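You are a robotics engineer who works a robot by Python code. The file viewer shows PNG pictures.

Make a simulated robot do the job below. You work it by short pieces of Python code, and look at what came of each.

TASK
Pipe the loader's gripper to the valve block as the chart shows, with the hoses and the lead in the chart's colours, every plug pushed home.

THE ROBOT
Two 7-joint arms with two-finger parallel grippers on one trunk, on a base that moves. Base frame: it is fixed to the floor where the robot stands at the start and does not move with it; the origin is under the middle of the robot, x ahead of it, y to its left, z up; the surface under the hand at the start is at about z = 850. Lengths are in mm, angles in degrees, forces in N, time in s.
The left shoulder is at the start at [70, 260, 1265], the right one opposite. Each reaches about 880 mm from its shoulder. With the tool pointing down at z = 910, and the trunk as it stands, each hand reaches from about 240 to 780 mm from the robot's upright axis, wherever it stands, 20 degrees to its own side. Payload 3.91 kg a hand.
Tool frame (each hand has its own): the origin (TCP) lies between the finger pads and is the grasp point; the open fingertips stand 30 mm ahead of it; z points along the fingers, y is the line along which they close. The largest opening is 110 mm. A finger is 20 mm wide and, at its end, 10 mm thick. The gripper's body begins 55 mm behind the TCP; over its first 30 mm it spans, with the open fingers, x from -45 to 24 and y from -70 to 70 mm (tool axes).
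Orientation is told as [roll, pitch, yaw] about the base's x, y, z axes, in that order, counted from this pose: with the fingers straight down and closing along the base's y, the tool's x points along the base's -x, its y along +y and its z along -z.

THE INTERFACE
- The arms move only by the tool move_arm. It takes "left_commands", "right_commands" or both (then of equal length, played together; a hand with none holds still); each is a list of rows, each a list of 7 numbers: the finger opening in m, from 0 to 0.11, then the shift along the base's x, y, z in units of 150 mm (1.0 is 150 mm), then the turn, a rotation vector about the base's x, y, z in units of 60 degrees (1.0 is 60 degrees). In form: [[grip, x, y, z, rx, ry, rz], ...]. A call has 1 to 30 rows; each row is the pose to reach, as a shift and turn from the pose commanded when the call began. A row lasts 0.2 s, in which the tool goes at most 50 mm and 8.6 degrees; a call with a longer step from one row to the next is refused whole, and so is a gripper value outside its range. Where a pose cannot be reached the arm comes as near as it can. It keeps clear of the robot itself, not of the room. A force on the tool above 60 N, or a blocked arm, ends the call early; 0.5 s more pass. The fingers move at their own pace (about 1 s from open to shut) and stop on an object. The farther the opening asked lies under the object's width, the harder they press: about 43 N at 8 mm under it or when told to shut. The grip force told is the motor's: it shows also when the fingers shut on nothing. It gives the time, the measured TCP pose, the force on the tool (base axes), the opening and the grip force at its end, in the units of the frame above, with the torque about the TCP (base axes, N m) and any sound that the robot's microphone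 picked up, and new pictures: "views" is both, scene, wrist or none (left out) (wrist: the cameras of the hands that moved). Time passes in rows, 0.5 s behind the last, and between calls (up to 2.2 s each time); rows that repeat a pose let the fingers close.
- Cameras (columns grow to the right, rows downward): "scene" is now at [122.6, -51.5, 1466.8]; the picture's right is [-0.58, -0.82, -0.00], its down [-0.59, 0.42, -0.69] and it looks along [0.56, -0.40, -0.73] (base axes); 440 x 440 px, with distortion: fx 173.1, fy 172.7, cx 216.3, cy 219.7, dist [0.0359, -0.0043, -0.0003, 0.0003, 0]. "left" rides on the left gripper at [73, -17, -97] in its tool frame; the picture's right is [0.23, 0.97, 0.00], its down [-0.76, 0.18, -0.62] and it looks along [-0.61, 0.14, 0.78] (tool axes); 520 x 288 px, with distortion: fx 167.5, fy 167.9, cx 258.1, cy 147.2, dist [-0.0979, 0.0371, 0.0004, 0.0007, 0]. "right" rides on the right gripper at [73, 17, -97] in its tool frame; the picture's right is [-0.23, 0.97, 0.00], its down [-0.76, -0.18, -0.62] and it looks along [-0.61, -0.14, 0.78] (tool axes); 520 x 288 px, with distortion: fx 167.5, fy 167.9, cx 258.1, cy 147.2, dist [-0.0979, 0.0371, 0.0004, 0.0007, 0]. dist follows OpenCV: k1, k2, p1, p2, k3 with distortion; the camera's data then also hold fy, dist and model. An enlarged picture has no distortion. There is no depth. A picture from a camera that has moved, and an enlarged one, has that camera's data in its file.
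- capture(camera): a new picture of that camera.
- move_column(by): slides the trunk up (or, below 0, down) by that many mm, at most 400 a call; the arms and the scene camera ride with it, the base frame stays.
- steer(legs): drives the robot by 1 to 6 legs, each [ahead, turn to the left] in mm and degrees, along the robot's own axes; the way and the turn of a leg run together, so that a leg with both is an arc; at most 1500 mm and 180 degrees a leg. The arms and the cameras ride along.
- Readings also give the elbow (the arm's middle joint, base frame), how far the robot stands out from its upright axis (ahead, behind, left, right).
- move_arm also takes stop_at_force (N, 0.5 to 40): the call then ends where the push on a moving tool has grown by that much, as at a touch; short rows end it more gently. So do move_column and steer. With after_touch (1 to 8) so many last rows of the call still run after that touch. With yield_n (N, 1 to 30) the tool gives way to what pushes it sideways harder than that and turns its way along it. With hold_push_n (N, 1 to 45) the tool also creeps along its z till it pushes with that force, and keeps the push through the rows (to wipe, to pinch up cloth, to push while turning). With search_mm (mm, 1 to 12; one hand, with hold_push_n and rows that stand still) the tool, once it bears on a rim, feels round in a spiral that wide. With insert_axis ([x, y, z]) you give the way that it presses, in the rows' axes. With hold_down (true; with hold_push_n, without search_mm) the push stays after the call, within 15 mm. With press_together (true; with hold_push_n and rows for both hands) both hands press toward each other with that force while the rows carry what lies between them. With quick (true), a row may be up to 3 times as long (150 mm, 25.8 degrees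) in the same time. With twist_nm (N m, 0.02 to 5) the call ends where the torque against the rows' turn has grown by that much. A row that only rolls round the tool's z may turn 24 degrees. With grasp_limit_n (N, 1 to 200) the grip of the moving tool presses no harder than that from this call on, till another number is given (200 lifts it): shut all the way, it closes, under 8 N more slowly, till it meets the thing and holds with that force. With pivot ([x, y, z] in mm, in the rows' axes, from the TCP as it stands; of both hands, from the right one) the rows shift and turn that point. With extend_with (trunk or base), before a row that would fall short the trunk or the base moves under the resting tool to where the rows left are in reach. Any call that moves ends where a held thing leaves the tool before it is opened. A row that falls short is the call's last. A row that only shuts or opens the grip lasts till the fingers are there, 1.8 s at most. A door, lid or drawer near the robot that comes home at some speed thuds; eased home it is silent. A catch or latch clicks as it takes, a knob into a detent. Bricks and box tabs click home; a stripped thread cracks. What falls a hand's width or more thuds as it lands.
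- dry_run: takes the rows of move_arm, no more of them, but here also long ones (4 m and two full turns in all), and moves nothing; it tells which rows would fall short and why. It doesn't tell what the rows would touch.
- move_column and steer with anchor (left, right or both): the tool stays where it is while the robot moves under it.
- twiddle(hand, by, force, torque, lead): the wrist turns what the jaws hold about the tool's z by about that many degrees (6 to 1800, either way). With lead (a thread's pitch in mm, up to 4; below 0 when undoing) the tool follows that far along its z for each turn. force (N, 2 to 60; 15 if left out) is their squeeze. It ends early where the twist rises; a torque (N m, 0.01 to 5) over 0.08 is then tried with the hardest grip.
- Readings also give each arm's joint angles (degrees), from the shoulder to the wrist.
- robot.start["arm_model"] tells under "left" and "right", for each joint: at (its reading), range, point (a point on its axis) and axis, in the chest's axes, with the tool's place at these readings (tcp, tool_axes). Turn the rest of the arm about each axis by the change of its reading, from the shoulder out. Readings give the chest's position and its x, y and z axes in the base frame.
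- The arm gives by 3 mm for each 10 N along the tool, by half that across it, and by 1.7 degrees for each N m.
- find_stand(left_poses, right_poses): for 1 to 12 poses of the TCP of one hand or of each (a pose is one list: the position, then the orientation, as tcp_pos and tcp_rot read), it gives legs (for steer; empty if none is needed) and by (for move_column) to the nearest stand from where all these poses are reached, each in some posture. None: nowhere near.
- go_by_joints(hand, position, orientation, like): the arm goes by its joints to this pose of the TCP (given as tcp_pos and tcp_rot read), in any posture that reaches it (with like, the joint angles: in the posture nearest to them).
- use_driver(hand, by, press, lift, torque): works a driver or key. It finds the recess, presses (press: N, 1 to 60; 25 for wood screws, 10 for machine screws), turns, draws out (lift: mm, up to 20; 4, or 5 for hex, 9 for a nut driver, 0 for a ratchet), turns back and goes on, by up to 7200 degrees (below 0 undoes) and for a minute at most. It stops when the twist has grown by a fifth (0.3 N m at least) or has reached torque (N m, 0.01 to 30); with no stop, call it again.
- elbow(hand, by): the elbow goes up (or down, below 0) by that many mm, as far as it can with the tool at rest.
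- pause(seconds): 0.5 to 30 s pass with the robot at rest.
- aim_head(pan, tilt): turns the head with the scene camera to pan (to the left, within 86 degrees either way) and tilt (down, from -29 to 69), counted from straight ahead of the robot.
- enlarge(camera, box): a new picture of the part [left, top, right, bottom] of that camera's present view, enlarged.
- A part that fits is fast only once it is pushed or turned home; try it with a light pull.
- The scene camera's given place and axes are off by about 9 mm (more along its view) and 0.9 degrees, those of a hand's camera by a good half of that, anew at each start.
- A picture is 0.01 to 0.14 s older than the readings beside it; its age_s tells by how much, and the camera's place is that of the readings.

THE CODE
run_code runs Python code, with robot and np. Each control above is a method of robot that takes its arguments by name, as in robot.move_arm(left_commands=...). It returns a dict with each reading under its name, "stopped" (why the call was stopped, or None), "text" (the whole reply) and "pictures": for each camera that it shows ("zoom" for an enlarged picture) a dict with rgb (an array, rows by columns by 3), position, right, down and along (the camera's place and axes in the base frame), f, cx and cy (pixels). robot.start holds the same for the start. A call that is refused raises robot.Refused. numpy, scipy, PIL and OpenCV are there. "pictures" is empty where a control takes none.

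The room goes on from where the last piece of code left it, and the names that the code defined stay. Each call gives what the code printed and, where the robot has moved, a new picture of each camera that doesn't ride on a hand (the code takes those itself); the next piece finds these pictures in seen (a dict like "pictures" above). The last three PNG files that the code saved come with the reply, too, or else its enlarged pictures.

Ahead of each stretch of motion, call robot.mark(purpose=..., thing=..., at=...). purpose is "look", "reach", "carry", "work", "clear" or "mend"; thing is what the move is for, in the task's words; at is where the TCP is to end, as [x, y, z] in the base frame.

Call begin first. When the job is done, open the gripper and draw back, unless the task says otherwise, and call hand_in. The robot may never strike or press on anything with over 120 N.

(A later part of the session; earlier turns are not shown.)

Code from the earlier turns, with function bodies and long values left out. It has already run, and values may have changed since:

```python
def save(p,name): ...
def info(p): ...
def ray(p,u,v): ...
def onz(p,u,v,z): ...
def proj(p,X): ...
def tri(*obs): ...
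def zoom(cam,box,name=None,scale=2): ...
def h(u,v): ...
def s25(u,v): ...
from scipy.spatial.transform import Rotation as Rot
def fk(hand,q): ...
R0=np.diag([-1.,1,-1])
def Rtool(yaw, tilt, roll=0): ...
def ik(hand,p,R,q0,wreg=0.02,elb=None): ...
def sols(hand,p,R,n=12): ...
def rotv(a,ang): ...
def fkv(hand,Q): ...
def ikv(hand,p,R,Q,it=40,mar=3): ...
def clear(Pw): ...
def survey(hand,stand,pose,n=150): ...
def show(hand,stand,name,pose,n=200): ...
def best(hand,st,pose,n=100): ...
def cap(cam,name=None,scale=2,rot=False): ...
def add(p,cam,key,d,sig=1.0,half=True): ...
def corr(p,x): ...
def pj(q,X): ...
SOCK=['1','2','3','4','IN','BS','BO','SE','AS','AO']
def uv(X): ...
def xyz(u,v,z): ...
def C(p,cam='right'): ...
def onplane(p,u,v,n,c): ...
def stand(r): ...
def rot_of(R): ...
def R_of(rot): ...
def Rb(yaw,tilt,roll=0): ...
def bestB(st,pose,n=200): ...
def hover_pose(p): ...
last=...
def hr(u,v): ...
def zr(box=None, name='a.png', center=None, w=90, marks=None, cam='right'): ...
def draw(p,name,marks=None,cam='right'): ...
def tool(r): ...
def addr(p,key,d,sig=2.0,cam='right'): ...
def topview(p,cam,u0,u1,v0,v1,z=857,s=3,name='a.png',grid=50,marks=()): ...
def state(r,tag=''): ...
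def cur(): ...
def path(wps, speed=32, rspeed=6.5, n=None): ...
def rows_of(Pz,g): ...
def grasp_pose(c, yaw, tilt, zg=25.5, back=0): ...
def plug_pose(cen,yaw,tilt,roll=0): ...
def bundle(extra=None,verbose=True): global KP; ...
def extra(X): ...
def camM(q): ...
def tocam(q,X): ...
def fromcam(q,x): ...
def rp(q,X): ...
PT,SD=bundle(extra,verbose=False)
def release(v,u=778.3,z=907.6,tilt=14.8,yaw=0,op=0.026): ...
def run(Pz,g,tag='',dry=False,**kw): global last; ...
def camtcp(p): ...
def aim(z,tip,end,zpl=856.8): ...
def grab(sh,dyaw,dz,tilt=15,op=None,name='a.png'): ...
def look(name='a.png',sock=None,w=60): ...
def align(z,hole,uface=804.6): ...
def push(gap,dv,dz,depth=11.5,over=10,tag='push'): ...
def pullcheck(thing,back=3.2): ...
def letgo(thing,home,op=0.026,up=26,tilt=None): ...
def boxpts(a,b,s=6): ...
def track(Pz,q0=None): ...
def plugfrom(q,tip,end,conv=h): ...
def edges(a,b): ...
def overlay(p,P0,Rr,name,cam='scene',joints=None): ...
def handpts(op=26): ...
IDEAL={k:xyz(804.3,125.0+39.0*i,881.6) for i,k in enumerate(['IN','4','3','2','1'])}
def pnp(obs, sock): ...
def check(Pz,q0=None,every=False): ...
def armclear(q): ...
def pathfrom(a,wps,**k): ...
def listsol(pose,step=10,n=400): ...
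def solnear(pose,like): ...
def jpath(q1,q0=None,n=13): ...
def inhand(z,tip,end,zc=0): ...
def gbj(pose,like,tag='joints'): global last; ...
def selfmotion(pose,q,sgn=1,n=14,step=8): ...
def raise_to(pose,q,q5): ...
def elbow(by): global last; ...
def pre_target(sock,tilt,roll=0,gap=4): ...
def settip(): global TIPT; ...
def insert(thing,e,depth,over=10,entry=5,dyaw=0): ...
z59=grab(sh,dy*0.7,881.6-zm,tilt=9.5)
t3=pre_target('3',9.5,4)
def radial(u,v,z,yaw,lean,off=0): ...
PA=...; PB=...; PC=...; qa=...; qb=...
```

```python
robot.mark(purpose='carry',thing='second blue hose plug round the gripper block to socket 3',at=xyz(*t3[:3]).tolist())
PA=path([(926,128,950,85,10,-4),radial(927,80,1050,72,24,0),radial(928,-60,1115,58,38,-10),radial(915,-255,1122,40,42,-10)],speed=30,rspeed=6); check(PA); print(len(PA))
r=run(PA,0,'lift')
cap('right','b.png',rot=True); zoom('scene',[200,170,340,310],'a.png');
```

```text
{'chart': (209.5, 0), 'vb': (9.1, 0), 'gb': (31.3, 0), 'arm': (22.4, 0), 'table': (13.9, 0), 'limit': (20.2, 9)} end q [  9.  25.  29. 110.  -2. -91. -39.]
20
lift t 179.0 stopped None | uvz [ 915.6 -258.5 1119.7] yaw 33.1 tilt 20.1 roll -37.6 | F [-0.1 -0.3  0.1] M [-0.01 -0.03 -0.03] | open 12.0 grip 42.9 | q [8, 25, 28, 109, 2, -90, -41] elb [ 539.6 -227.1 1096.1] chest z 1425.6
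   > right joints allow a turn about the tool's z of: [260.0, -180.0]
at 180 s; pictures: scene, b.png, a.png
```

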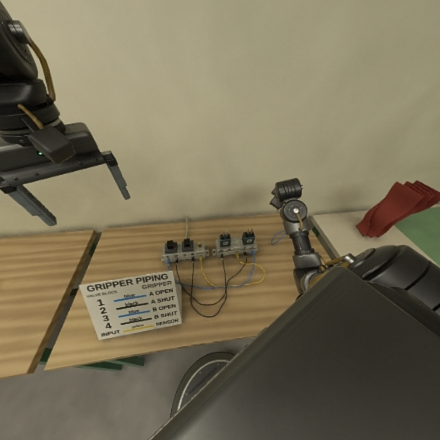

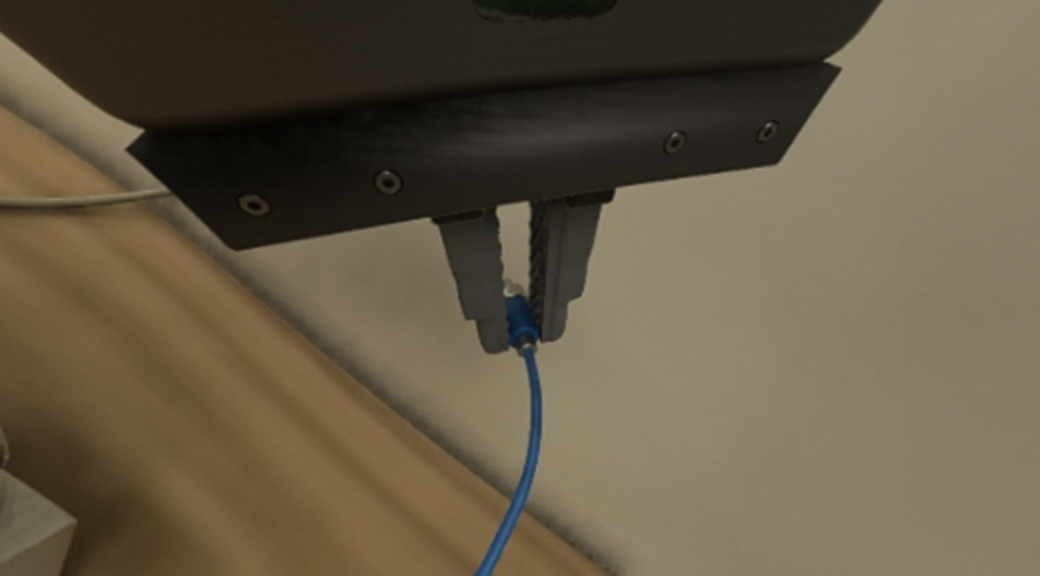

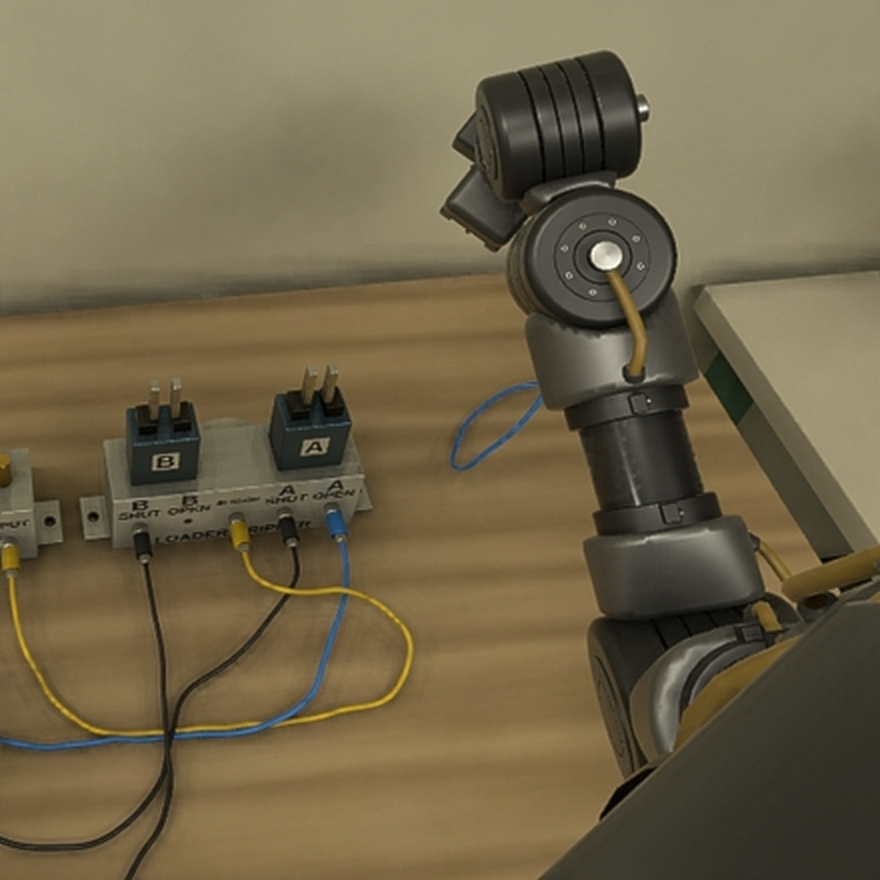

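```python
PB=path([radial(820,-305,1085,28,40,-10),radial(685,-240,1005,28,36,-10),radial(605,-60,968,38,29,-8),(588,95,952,50,25,0)],speed=32,rspeed=7)
qb=check(PB); print(len(PB),[None if t[0] is None else t[0].round().astype(int).tolist() for t in track(PB)][::3])
r=run(PB,0,dry=True)
if 'every row' in r['text']:
    r=run(PB,0,'carry')
    cap('right','b.png',rot=True); zoom('scene',[170,200,330,330],'a.png')
    PC=path([(665,140,942,40,15,0),(742,172,923,18,9,3),(759,t3[1]-2,910,3,9.5,4),t3],speed=24,rspeed=7); check(PC)
```

```text
{'chart': (93.2, 22), 'vb': (185.8, 22), 'gb': (124.7, 0), 'arm': (144.1, 22), 'table': (70.6, 22), 'limit': (6.6, 15)} end q [-21. -15.   7. 128. -26. -83.  -9.]
23 [[7, 25, 29, 111, 2, -91, -40], [-5, 23, 34, 118, 6, -92, -34], [-18, 18, 32, 126, 7, -89, -28], [-35, 31, 16, 132, -6, -86, 14], [-34, 41, 2, 136, -31, -87, 54], [-23, 38, -10, 137, -54, -86, 77], [-19, 28, -14, 134, -46, -83, 60], [-22, -10, 4, 129, -27, -83, -3]]
every row is in reach
!! commanded pose taken from reading
carry t 187.7 stopped stopped in row 23 (right hand): the arm was blocked (upper arm on the robot's body); the commanded pose is now the measured one | uvz [589.9  93.3 952.1] yaw 50.0 tilt 25.1 roll -0.1 | F [-0.6  0.6 -1.5] M [-0.02 -0.01  0.  ] | open 12.0 grip 42.9 | q [-22, -9, -3, 128, -4, -83, -21] elb [ 265.3 -106.  1069.2] chest z 1425.6
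   > right joints allow a turn about the tool's z of: [220.0, 0.0]
   > the right upper arm leant on something, up to 28 N
   > stops so far: 1
   > stopped in row 23 (right hand): the arm was blocked (upper arm on the robot's body); the commanded pose is now the measured one
{'chart': (19.7, 9), 'vb': (24.9, 11), 'gb': (93.5, 7), 'arm': (26.1, 11), 'table': (25.0, 11), 'limit': (17.4, 0)} end q [ 18.  -2. -19.  81.  15. -90.  32.]
at 188 s; pictures: scene, b.png, a.png
```

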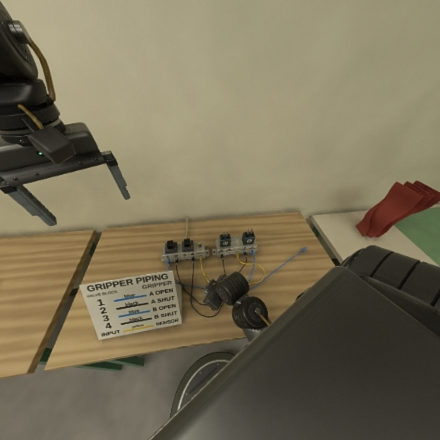

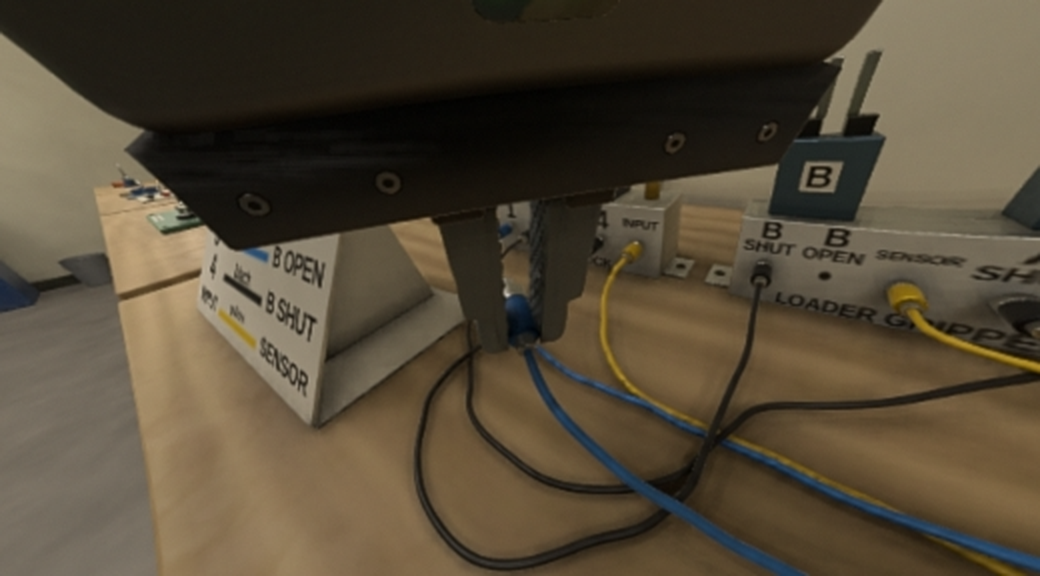

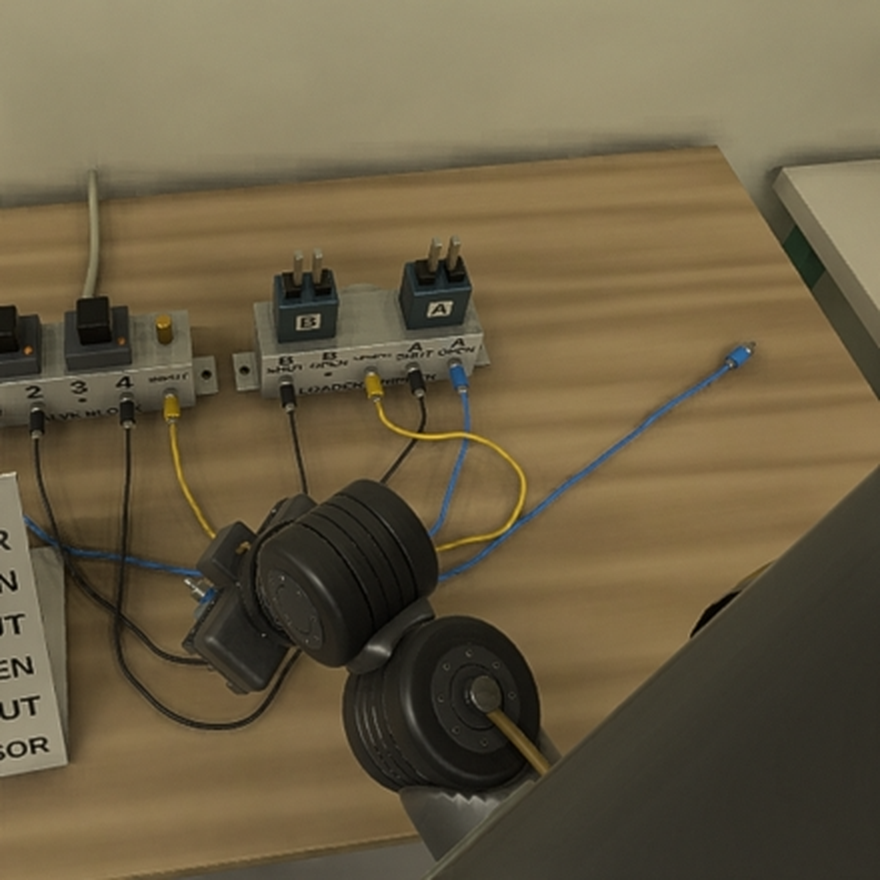

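```python
for wp in ([(650,112,945,44,23,-3),(738,165,924,18,11,2),(759,t3[1]-2,910,3,9.5,4),t3],):
    PC=path(wp,speed=22,rspeed=6); qe=check(PC); print([None if t[0] is None else t[0].round().astype(int).tolist() for t in track(PC)])
r=run(PC,0,dry=True)
```

```text
{'chart': (18.5, 10), 'vb': (24.9, 12), 'gb': (90.2, 7), 'arm': (24.5, 12), 'table': (25.0, 12), 'limit': (17.1, 0)} end q [ 18.  -2. -19.  81.  16. -90.  31.]
[[-20, -6, -5, 127, -4, -83, -17], [-17, 0, -10, 125, -3, -84, -9], [-12, 4, -14, 122, -2, -85, -2], [-8, 6, -16, 119, -1, -86, 3], [-4, 6, -17, 115, 0, -88, 6], [0, 5, -17, 110, 2, -91, 9], [4, 3, -16, 104, 4, -93, 11], [8, 2, -16, 99, 6, -94, 14], [11, 1, -16, 94, 8, -94, 18], [14, 0, -17, 90, 11, -93, 22], [16, -1, -18, 86, 13, -91, 26], [17, -2, -19, 83, 15, -90, 29], [18, -2, -19, 81, 16, -90, 31]]
every row is in reach
at 188 s; pictures: scene
```

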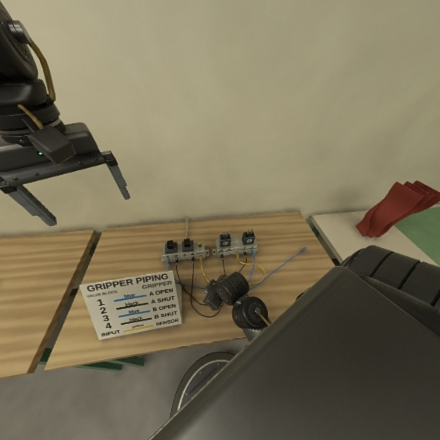

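```python
r=run(PC,0,'carry'); print('arm clearance',armclear(r['right_joint angles']))
z60=look(sock='3'); cap('right','b.png',rot=True)
z61=zr([700,130,1000,300],name='c.png',marks=[IDEAL[k] for k in SOCK])
```

```text
carry t 190.8 stopped None | uvz [764.6 199.9 905.8] yaw 0.2 tilt 9.5 roll 4.3 | F [ 0.3 -0.   0.3] M [-0.02  0.    0.01] | open 12.1 grip 42.2 | q [18, -2, -18, 82, 16, -89, 30] elb [ 504.3  -18.8 1071.2] chest z 1425.6
   > right joints allow a turn about the tool's z of: [110.0, -360.0]
   > stops so far: 1
arm clearance 26.614034784168908
cam tcp [764.7 198.8 905.2] tip [799.7 200.2 878. ] cmd [765.1 202.1 907.8  -0.    9.5   4. ]
at 191 s; pictures: scene, a.png, b.png, c.png
```

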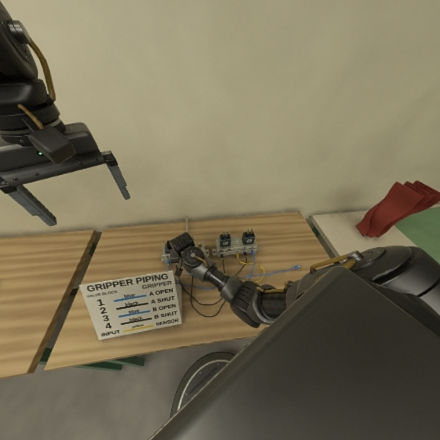

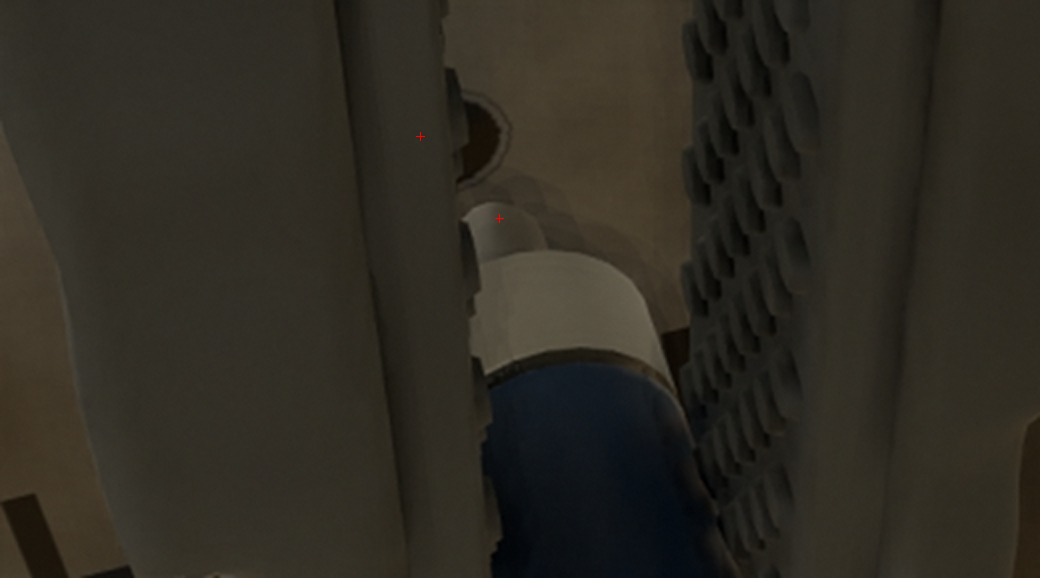

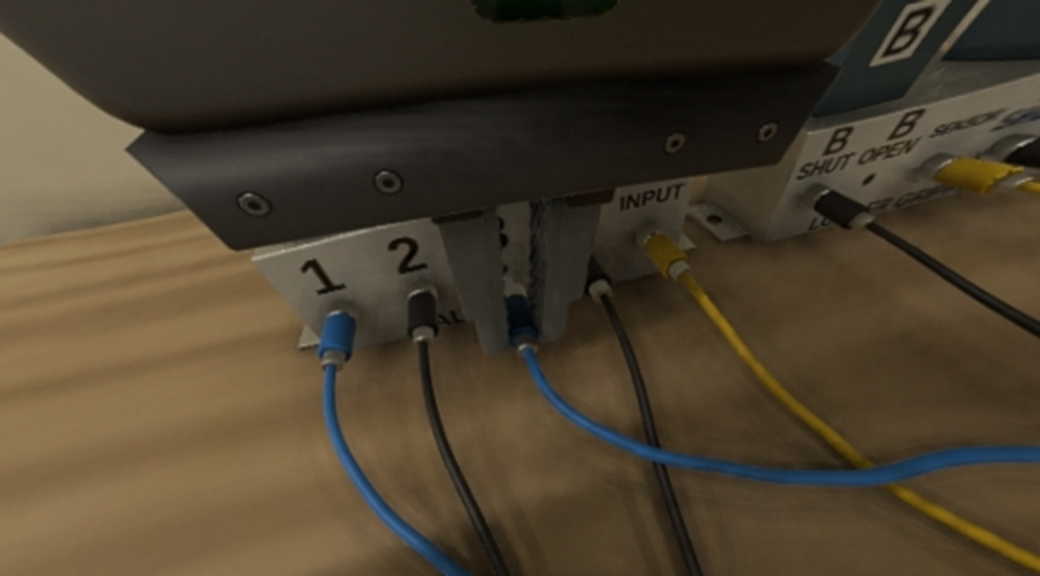

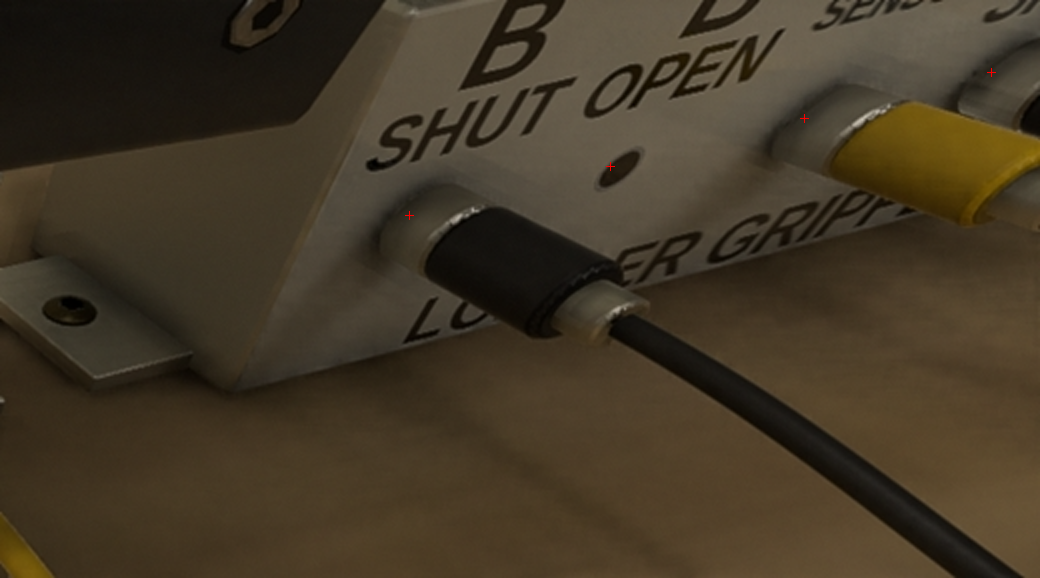

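```python
e=pnp([(z61,'BO',(620,169)),(z60,'3',(452,140))],'3')
e[2]-=0.6
ok=insert('second blue hose plug in socket 3',e,11.5); print(ok)
z62=look(sock='3')
```

```text
corr [ 0.58  1.17  0.47 -0.02  0.06 -0.03] res [ 0.   0.1  0.2 -0. ]
gap 3.9 dv 1.5 dz 3.1 plug yaw -0.5 pitch 0.1
enter t 192.2 stopped None | uvz [773.4 201.5 908.9] yaw 0.2 tilt 9.2 roll 4.2 | F [-3.7 -1.6 -1.5] M [-0.04  0.15 -0.05] | open 12.0 grip 43.5 | q [19, -2, -17, 80, 16, -90, 30] elb [ 508.9  -16.  1079.9] chest z 1425.6
   > right joints allow a turn about the tool's z of: [110.0, -360.0]
   > stops so far: 1
push t 194.4 stopped None | uvz [781.1 200.4 910. ] yaw 0.1 tilt 8.3 roll 3.9 | F [-22.8  -3.1   0.1] M [-0.09  0.5  -0.05] | open 12.0 grip 42.9 | q [20, -3, -15, 78, 15, -90, 29] elb [ 520.7   -9.4 1084.6] chest z 1425.0
   > right joints allow a turn about the tool's z of: [100.0, -360.0]
   > heard: snap
   > stops so far: 1
True
cam tcp [778.9 202.3 909.3] tip [813.4 203.3 881.3] cmd [790.5 203.6 910.3  -0.    9.5   4. ]
at 194 s; pictures: scene, a.png
```

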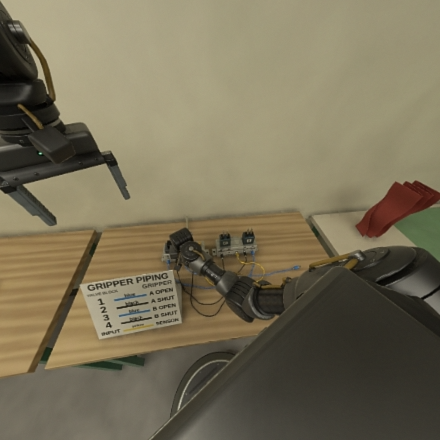

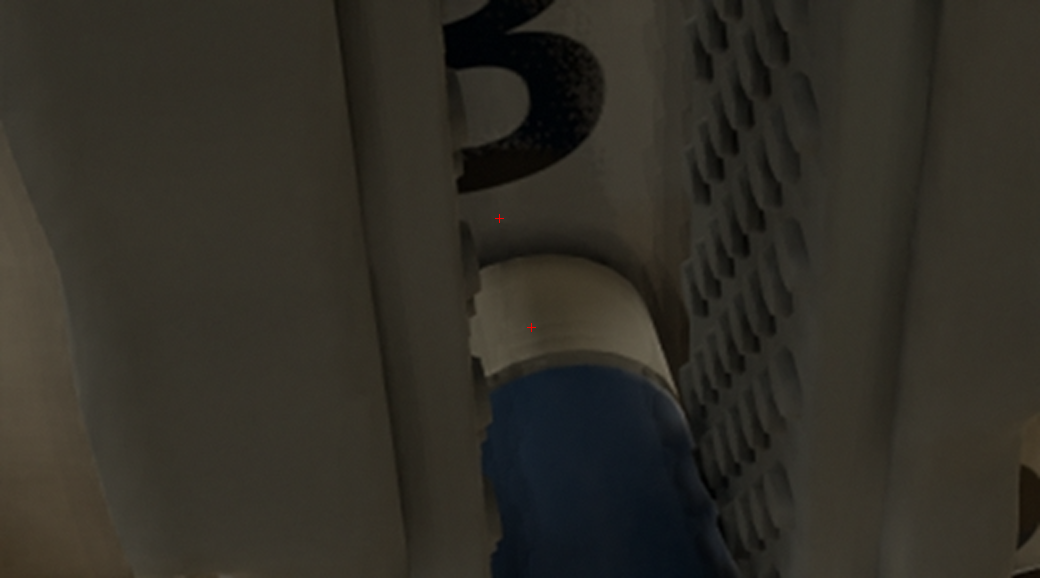

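```python
home,ok=pullcheck('second blue hose plug in socket 3',back=2.8)
if ok: letgo('second blue hose plug in socket 3',home+0.5,op=0.024,up=22)
zs18=zoom('scene',[270,248,315,293],'a.png')
zs19=zoom('scene',[200,225,330,325]); topview(zs19,'scene',520,900,-420,130,z=856,s=1.9,name='c.png');
```

```text
pull t 195.3 stopped None | uvz [779.4 201.4 908.8] yaw -0.3 tilt 9.6 roll 4.1 | F [ 6.9 -3.5 -4.1] M [-0.13 -0.09 -0.09] | open 12.0 grip 42.8 | q [20, -2, -18, 80, 16, -89, 30] elb [ 515.4  -18.6 1079.4] chest z 1424.5
   > right joints allow a turn about the tool's z of: [110.0, -360.0]
   > stops so far: 1
home 779.9 was [780.   201.35 909.65] now [779.2  202.   908.75] pull 6.9
release t 196.9 stopped None | uvz [773.2 202.5 932.1] yaw 0.3 tilt 9.7 roll 4.1 | F [-0.9  0.5  0.9] M [0. 0. 0.] | open 24.0 grip 0.1 | q [20, -1, -19, 84, 16, -93, 30] elb [ 517.7  -18.5 1078.4] chest z 1426.1
   > right joints allow a turn about the tool's z of: [200.0, -290.0]
   > stops so far: 1
at 197 s; pictures: scene, a.png, c.png
```

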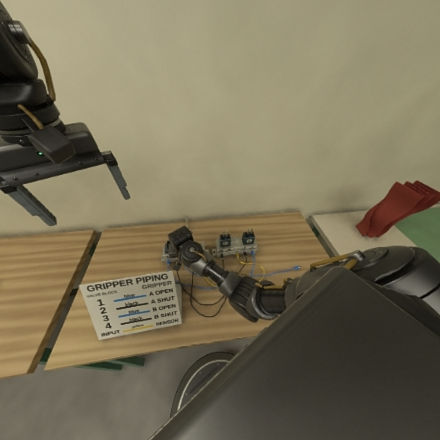

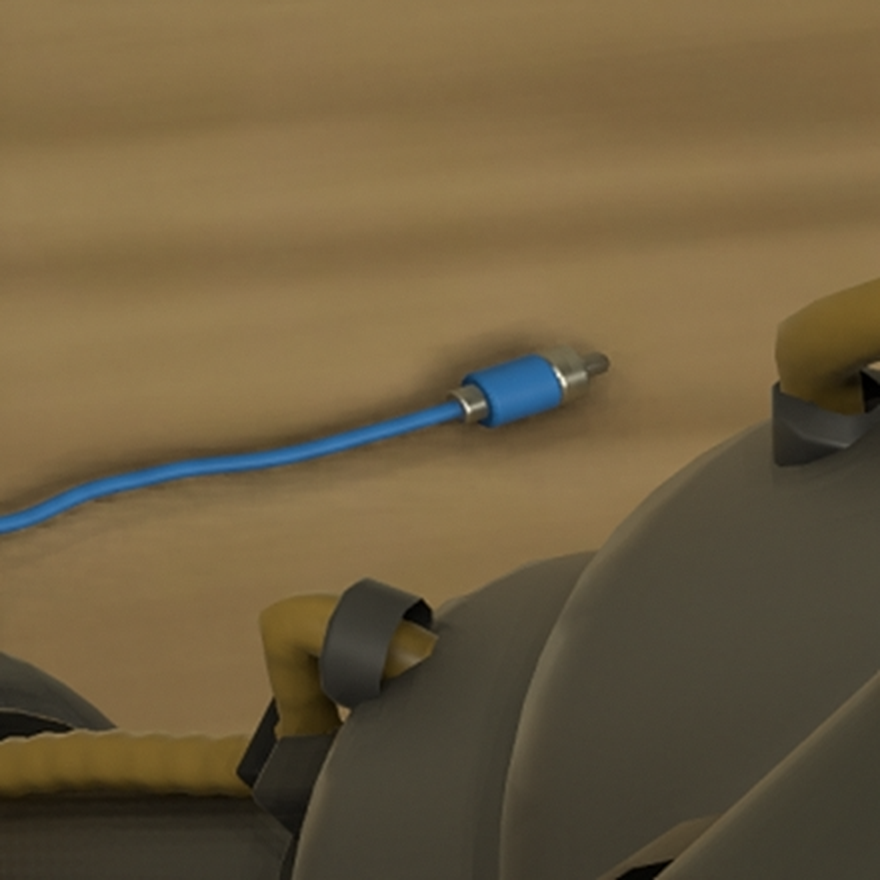

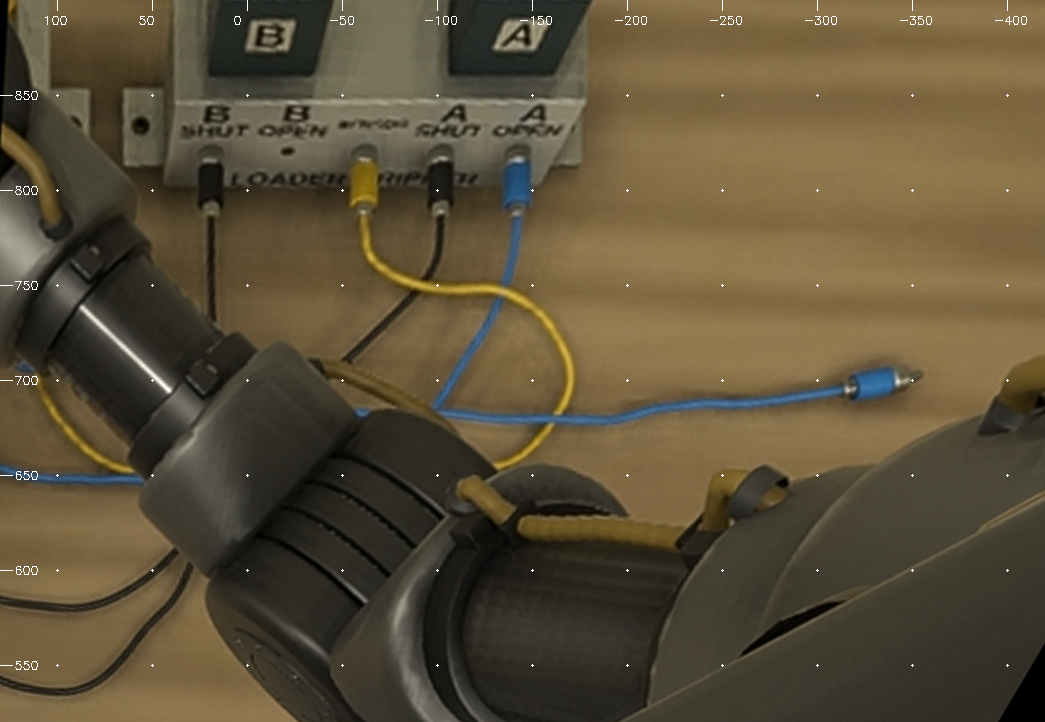

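```python
cb,yb,L=plugfrom(C(zs18,'scene'),(609,359),(455,408)); print(cb,yb,L); cb=cb+[0.5,-0.5,0]
pre=grasp_pose(cb,yb,15,25.6,back=21)
Pz=path([(755,140,952,0,13,2),(725,-30,960,-22,15,0),(705,-210,950,-60,15,0),(698,-298,922,yb+1,15,0),pre],speed=38,rspeed=7)
check(Pz); print([None if t[0] is None else t[0].round().astype(int).tolist()[:3] for t in track(Pz)])
r=run(Pz,0.028,dry=True)
if 'every row' in r['text']:
    robot.mark(purpose='reach',thing='second blue hose, right plug',at=xyz(*grasp_pose(cb,yb,15,25.6)[:3]).tolist())
    r=run(Pz,0.028,'pre')
    z63=zr(center=xyz(*cb)+[0,0,8],w=110,name='a.png',marks=[xyz(*cb)])
    zs20=zoom('scene',[155,235,275,325]); topview(zs20,'scene',500,880,-240,340,z=856,s=1.8,name='c.png');
```

```text
[ 697.2091512  -327.54498842  856.8       ] -79.62594183204594 44.426230990260684
{'chart': (20.4, 0), 'vb': (19.9, 0), 'gb': (51.8, 5), 'arm': (38.5, 0), 'table': (20.2, 17), 'limit': (10.1, 12)} end q [-13.  16.  27. 101.  47. -96.  37.]
[[18, 1, -20], [16, 4, -22], [12, 8, -22], [9, 11, -21], [6, 14, -20], [3, 18, -19], [0, 20, -17], [-3, 22, -14], [-6, 23, -11], [-9, 24, -8], [-11, 24, -4], [-13, 24, 0], [-15, 24, 4], [-16, 24, 8], [-16, 22, 13], [-16, 21, 18], [-14, 18, 23], [-13, 16, 27]]
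every row is in reach
pre t 200.9 stopped None | uvz [ 694.5 -316.9  901.6] yaw -79.4 tilt 14.8 roll -0.1 | F [ 1.2 -0.   0.2] M [-0.01  0.02  0.01] | open 27.9 grip 0.1 | q [-13, 15, 28, 101, 45, -96, 38] elb [ 393.7 -232.5 1066.7] chest z 1426.1
   > right joints allow a turn about the tool's z of: [150.0, -280.0]
   > stops so far: 1
at 201 s; pictures: scene, a.png, c.png
```

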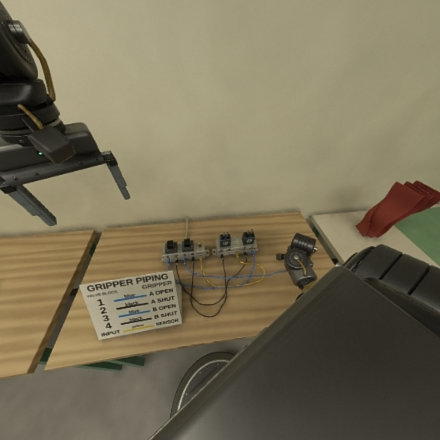

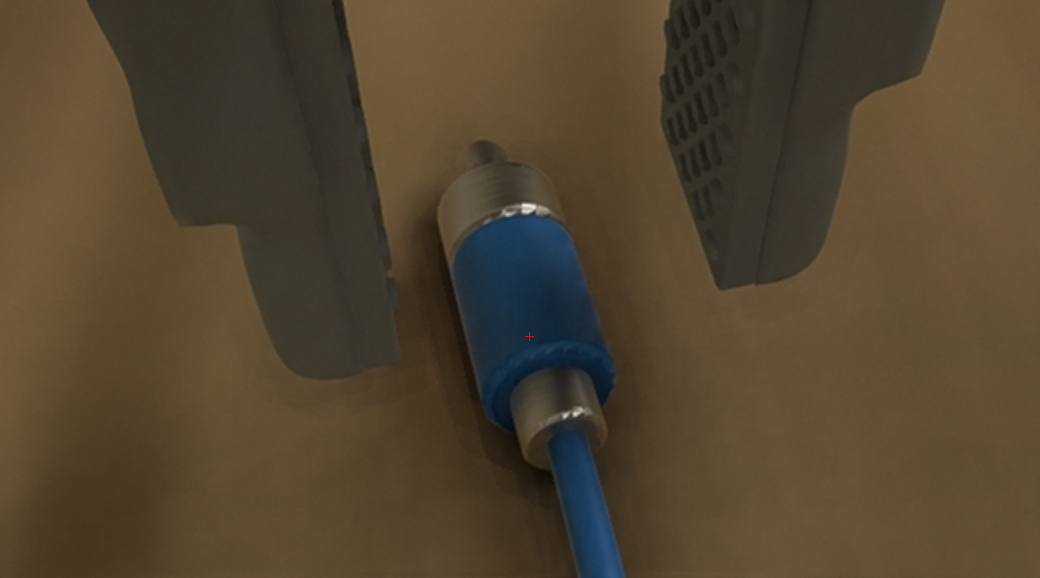

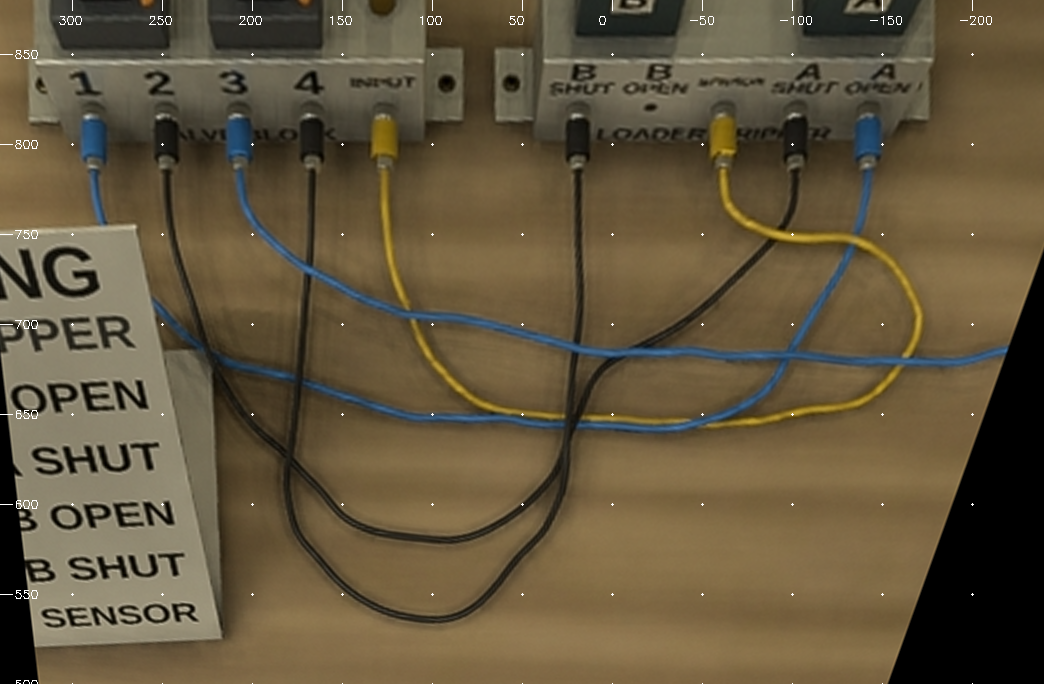

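```python
sh,dy=aim(z63,(483,146),(564,440))
zm=(camtcp(z63)[2]+uv(last['right_tcp_pos'])[2])/2; print(zm)
z64=grab(sh,dy*0.6,881.8-zm,tilt=15)
```

```text
plug [ 697.4 -330.1  856.8] len 43.7 yaw -80.1 dyaw 0.0 shift [  2.   -4.5 -19.7] | cmd [ 695.5 -316.2  901.8  -79.6   15.     0. ] cam [ 694.2 -316.8  902.9] read [ 694.5 -316.9  901.6]
902.25
down t 202.5 stopped None | uvz [ 698.2 -323.2  881.9] yaw -79.3 tilt 14.9 roll -0.1 | F [ 0.2  0.6 -0.1] M [-0.03 -0.02 -0.03] | open 27.9 grip 0.1 | q [-10, 12, 31, 97, 44, -91, 34] elb [ 401.  -213.4 1059.9] chest z 1426.1
   > right joints allow a turn about the tool's z of: [170.0, -300.0]
   > stops so far: 1
shut t 203.7 stopped None | uvz [ 698.3 -323.2  881.7] yaw -79.3 tilt 14.9 roll -0.1 | F [ 0.1 -0.4  0.1] M [ 0.01 -0.01  0.01] | open 12.0 grip 42.9 | q [-10, 12, 31, 97, 44, -91, 34] elb [ 401.  -213.4 1059.9] chest z 1426.1
   > right joints allow a turn about the tool's z of: [170.0, -300.0]
   > stops so far: 1
cam [ 697.6 -322.3  881.3] cmd [ 697.5 -320.7  881.4  -79.6   15.     0. ]
at 204 s; pictures: scene, a.png
```

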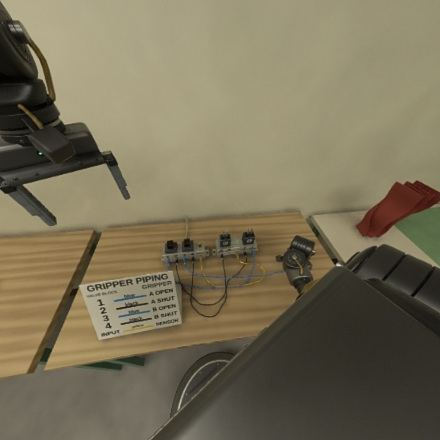

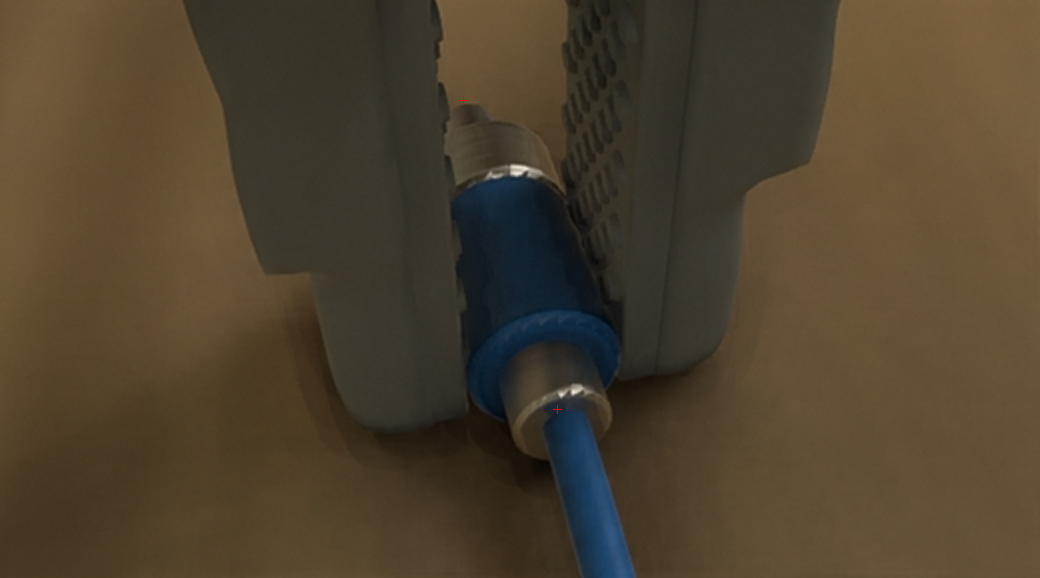

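```python
TIP,END=inhand(z64,(466,109),(562,424),0.4); settip()
ts=pre_target('BO',15,0); print(ts); ts[2]=907.5
Pz2=path([(701,-310,912,-76,15,0),(715,-200,955,-48,15,0),(726,-75,950,-14,15,0),(740,ts[1]-3,920,-2,15,0),(753,ts[1],908.2,0,15,0),ts],speed=26,rspeed=7); qe=check(Pz2)
r=run(Pz2,0,dry=True)
if 'every row' in r['text']:
    robot.mark(purpose='carry',thing='second blue hose plug to B OPEN',at=xyz(*ts[:3]).tolist())
    r=run(Pz2,0,'carry')
    z65=look(sock='BO'); cap('right','b.png',rot=True)
    z66=zr([320,240,560,375],name='c.png',marks=[IDEAL[k] for k in SOCK])
```

```text
centre fwd -2.1 lat 0.0 len 44.5
[-28.11187227  -0.50547076  34.16482046]
[764.50351034 -17.39452924 906.5247945    0.          15.           0.        ]
{'chart': (185.5, 14), 'vb': (81.8, 16), 'gb': (23.1, 16), 'arm': (55.0, 16), 'table': (10.2, 0), 'limit': (11.9, 5)} end q [ -1.   7.   1. 104.  21. -90.   7.]
every row is in reach
carry t 207.5 stopped None | uvz [766.7 -19.2 906.2] yaw -0.0 tilt 14.9 roll 0.1 | F [ 1.3 -0.5 -0.6] M [ 0.02 -0.07 -0.04] | open 12.1 grip 42.7 | q [0, 7, 1, 103, 22, -90, 6] elb [ 436.8 -136.9 1049.4] chest z 1425.8
   > right joints allow a turn about the tool's z of: [210.0, -260.0]
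   > stops so far: 1
cam tcp [765.3 -17.4 906.9] tip [801.1 -17.9 880.9] cmd [764.5 -17.4 907.5  -0.   15.    0. ]
at 208 s; pictures: scene, a.png, b.png, c.png
```

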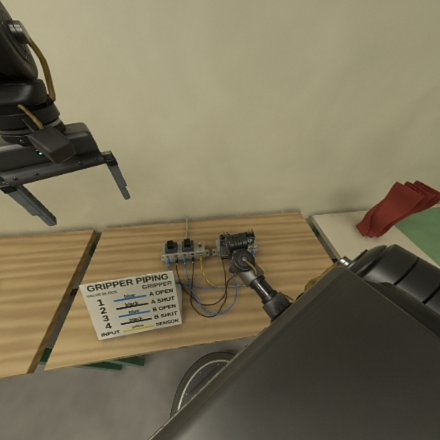

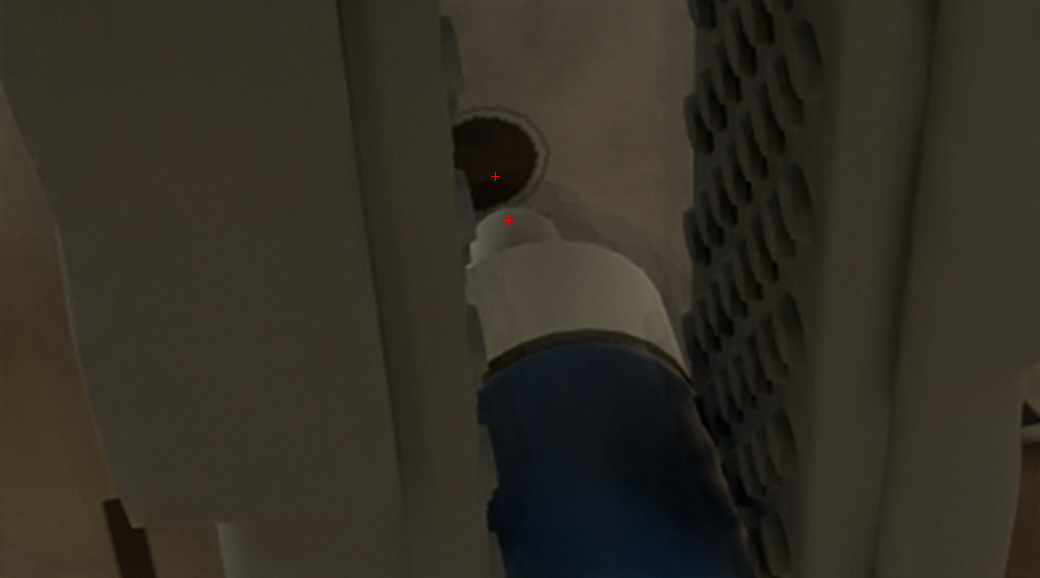

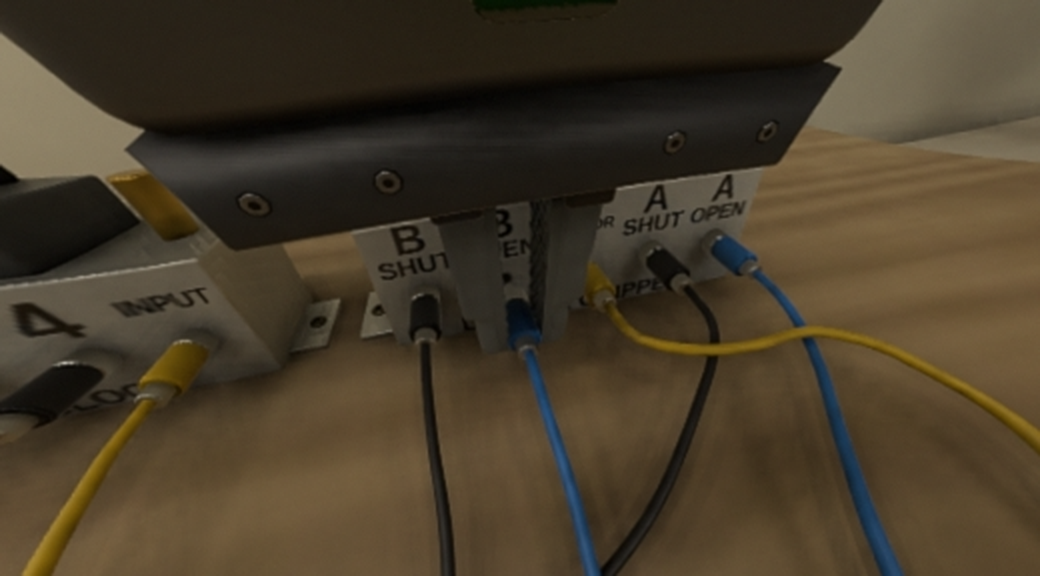

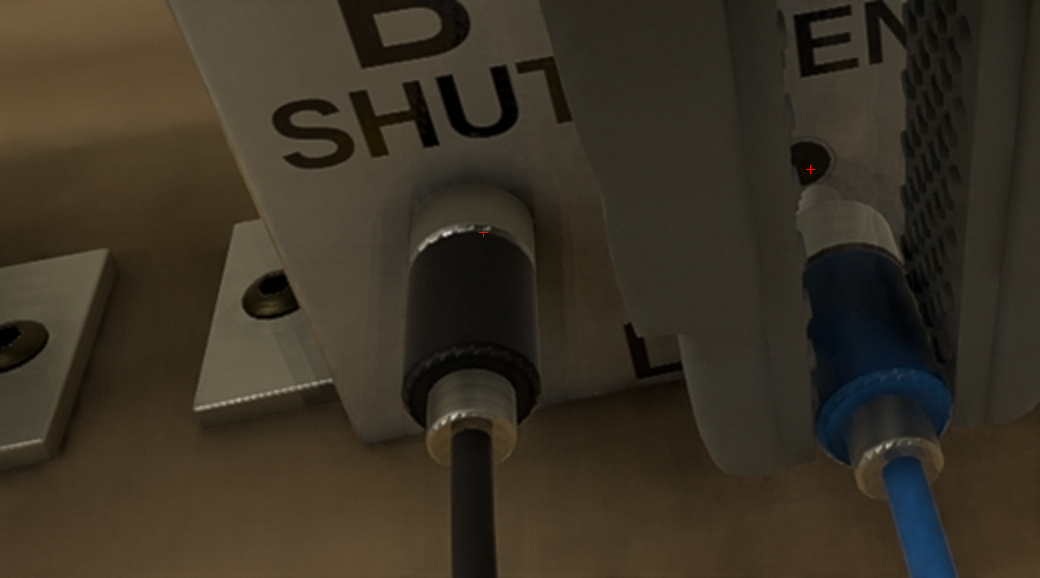

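```python
IDEAL['Gbl']=PT['Gbl']
e=pnp([(z65,'BO',(487,158)),(z66,'Gbl',(362,443))],'BO'); e2=align(z65,(487,158),804.5)
e=(e+e2)/2; e[2]-=0.4; print(e)
ok=insert('second blue hose plug in B OPEN',e,11.6); print(ok)
z67=look(sock='BO')
```

```text
corr [ 1.56 -0.42 -2.44  0.01 -0.09 -0.09] res [ 1.2 -0.1 -1.3 -0.1]
gap 1.9 dv 0.7 dz 3.2 plug yaw -0.6 pitch -0.1
gap 2.7 dv 0.4 dz 2.6 read [766.7 -19.2 906.2] cam [765.3 -17.4 906.9] cmd [764.5 -17.4 907.5  -0.   15.    0. ]
[2.3  0.55 2.5 ]
enter t 208.9 stopped None | uvz [772.8 -18.6 909.5] yaw -0.1 tilt 14.7 roll 0.0 | F [-1.4 -0.6 -0.7] M [0.01 0.11 0.02] | open 12.1 grip 42.6 | q [0, 7, 2, 103, 21, -90, 6] elb [ 444.9 -133.9 1049.2] chest z 1425.3
   > right joints allow a turn about the tool's z of: [210.0, -250.0]
   > stops so far: 1
push t 210.9 stopped None | uvz [780.6 -17.4 908.6] yaw 0.2 tilt 13.5 roll 0.1 | F [-16.8   1.1  -5.8] M [0.03 0.47 0.03] | open 12.1 grip 42.4 | q [3, 6, 3, 100, 21, -91, 4] elb [ 451.6 -120.3 1053.7] chest z 1425.1
   > right joints allow a turn about the tool's z of: [220.0, -260.0]
   > heard: snap
   > stops so far: 1
True
cam tcp [780.2 -19.1 907.4] tip [815.6 -19.7 880.8] cmd [788.4 -16.8 910.   -0.   15.    0. ]
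at 211 s; pictures: scene, a.png
```

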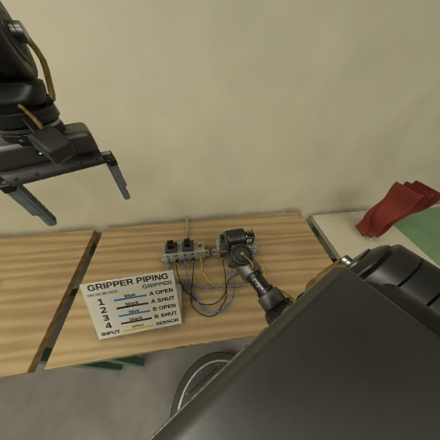

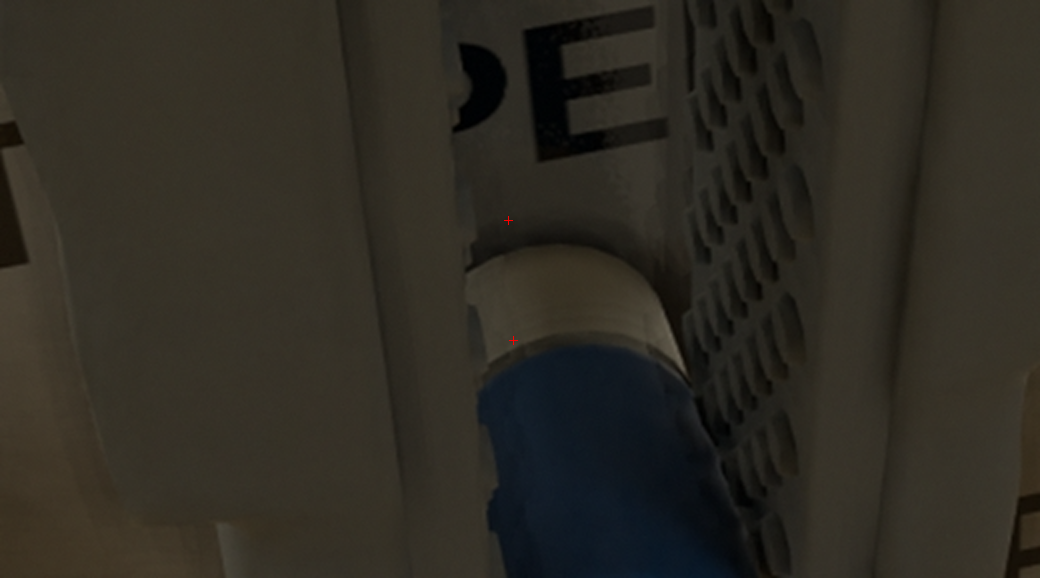

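```python
a=cur(); m=(uv(last['right_tcp_pos'])+camtcp(cap('right')))/2
b=a.copy(); b[0]=m[0]-3.2; b[2]-=1.6
robot.mark(purpose='work',thing='light pull on second blue hose plug in B OPEN',at=xyz(*b[:3]).tolist())
r=run([a+(b-a)*s for s in(0.4,0.8,1,1)],0,'pull'); F=uv(r['right_wrist_force']); m2=(uv(r['right_tcp_pos'])+camtcp(cap('right')))/2; print(m,m2,F)
z68=look(sock='BO',name='b.png')
if F[0]>1.8 and m[0]-m2[0]<2.2:
    letgo('second blue hose plug in B OPEN',m[0],op=0.024,up=26)
    Pz=path([(745,-20,970,0,20,0),(690,-25,1020,8,32,0)],speed=30); check(Pz); print([None if t[0] is None else t[0].round().astype(int).tolist() for t in track(Pz)])
```

```text
pull t 211.9 stopped None | uvz [781.4 -17.6 907.6] yaw 0.1 tilt 15.1 roll 0.1 | F [ 5.3  1.  -2.6] M [-0.   -0.05  0.03] | open 12.1 grip 43.4 | q [1, 6, 2, 102, 21, -89, 5] elb [ 443.8 -126.  1050. ] chest z 1424.7
   > right joints allow a turn about the tool's z of: [220.0, -260.0]
   > stops so far: 1
[780.4  -18.25 908.  ] [780.65 -17.   907.75] [ 5.3  1.  -2.6]
cam tcp [779.9 -16.4 907.9] tip [815.9 -17.  882.1] cmd [777.2 -16.8 908.4  -0.   15.    0. ]
release t 213.5 stopped None | uvz [775.7 -18.6 935.2] yaw -0.1 tilt 15.2 roll 0.0 | F [-0.4 -0.4 -0.6] M [-0.01 -0.01  0.  ] | open 23.9 grip 0.0 | q [1, 9, 0, 106, 22, -94, 8] elb [ 450.5 -140.1 1052.5] chest z 1425.6
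   > right joints allow a turn about the tool's z of: [200.0, -240.0]
   > stops so far: 1
{'chart': (179.8, 2), 'vb': (98.7, 0), 'gb': (18.4, 0), 'arm': (63.6, 0), 'table': (60.0, 0), 'limit': (8.4, 6)} end q [-13.  33. -20. 136.  10. -90.  44.]
[[0, 10, -2, 109, 22, -95, 9], [-2, 12, -4, 113, 22, -96, 13], [-4, 16, -8, 119, 22, -97, 18], [-7, 21, -12, 124, 21, -96, 25], [-9, 26, -16, 130, 18, -94, 31], [-11, 30, -19, 134, 14, -92, 39], [-13, 33, -20, 136, 10, -90, 44]]
at 213 s; pictures: scene, b.png
```

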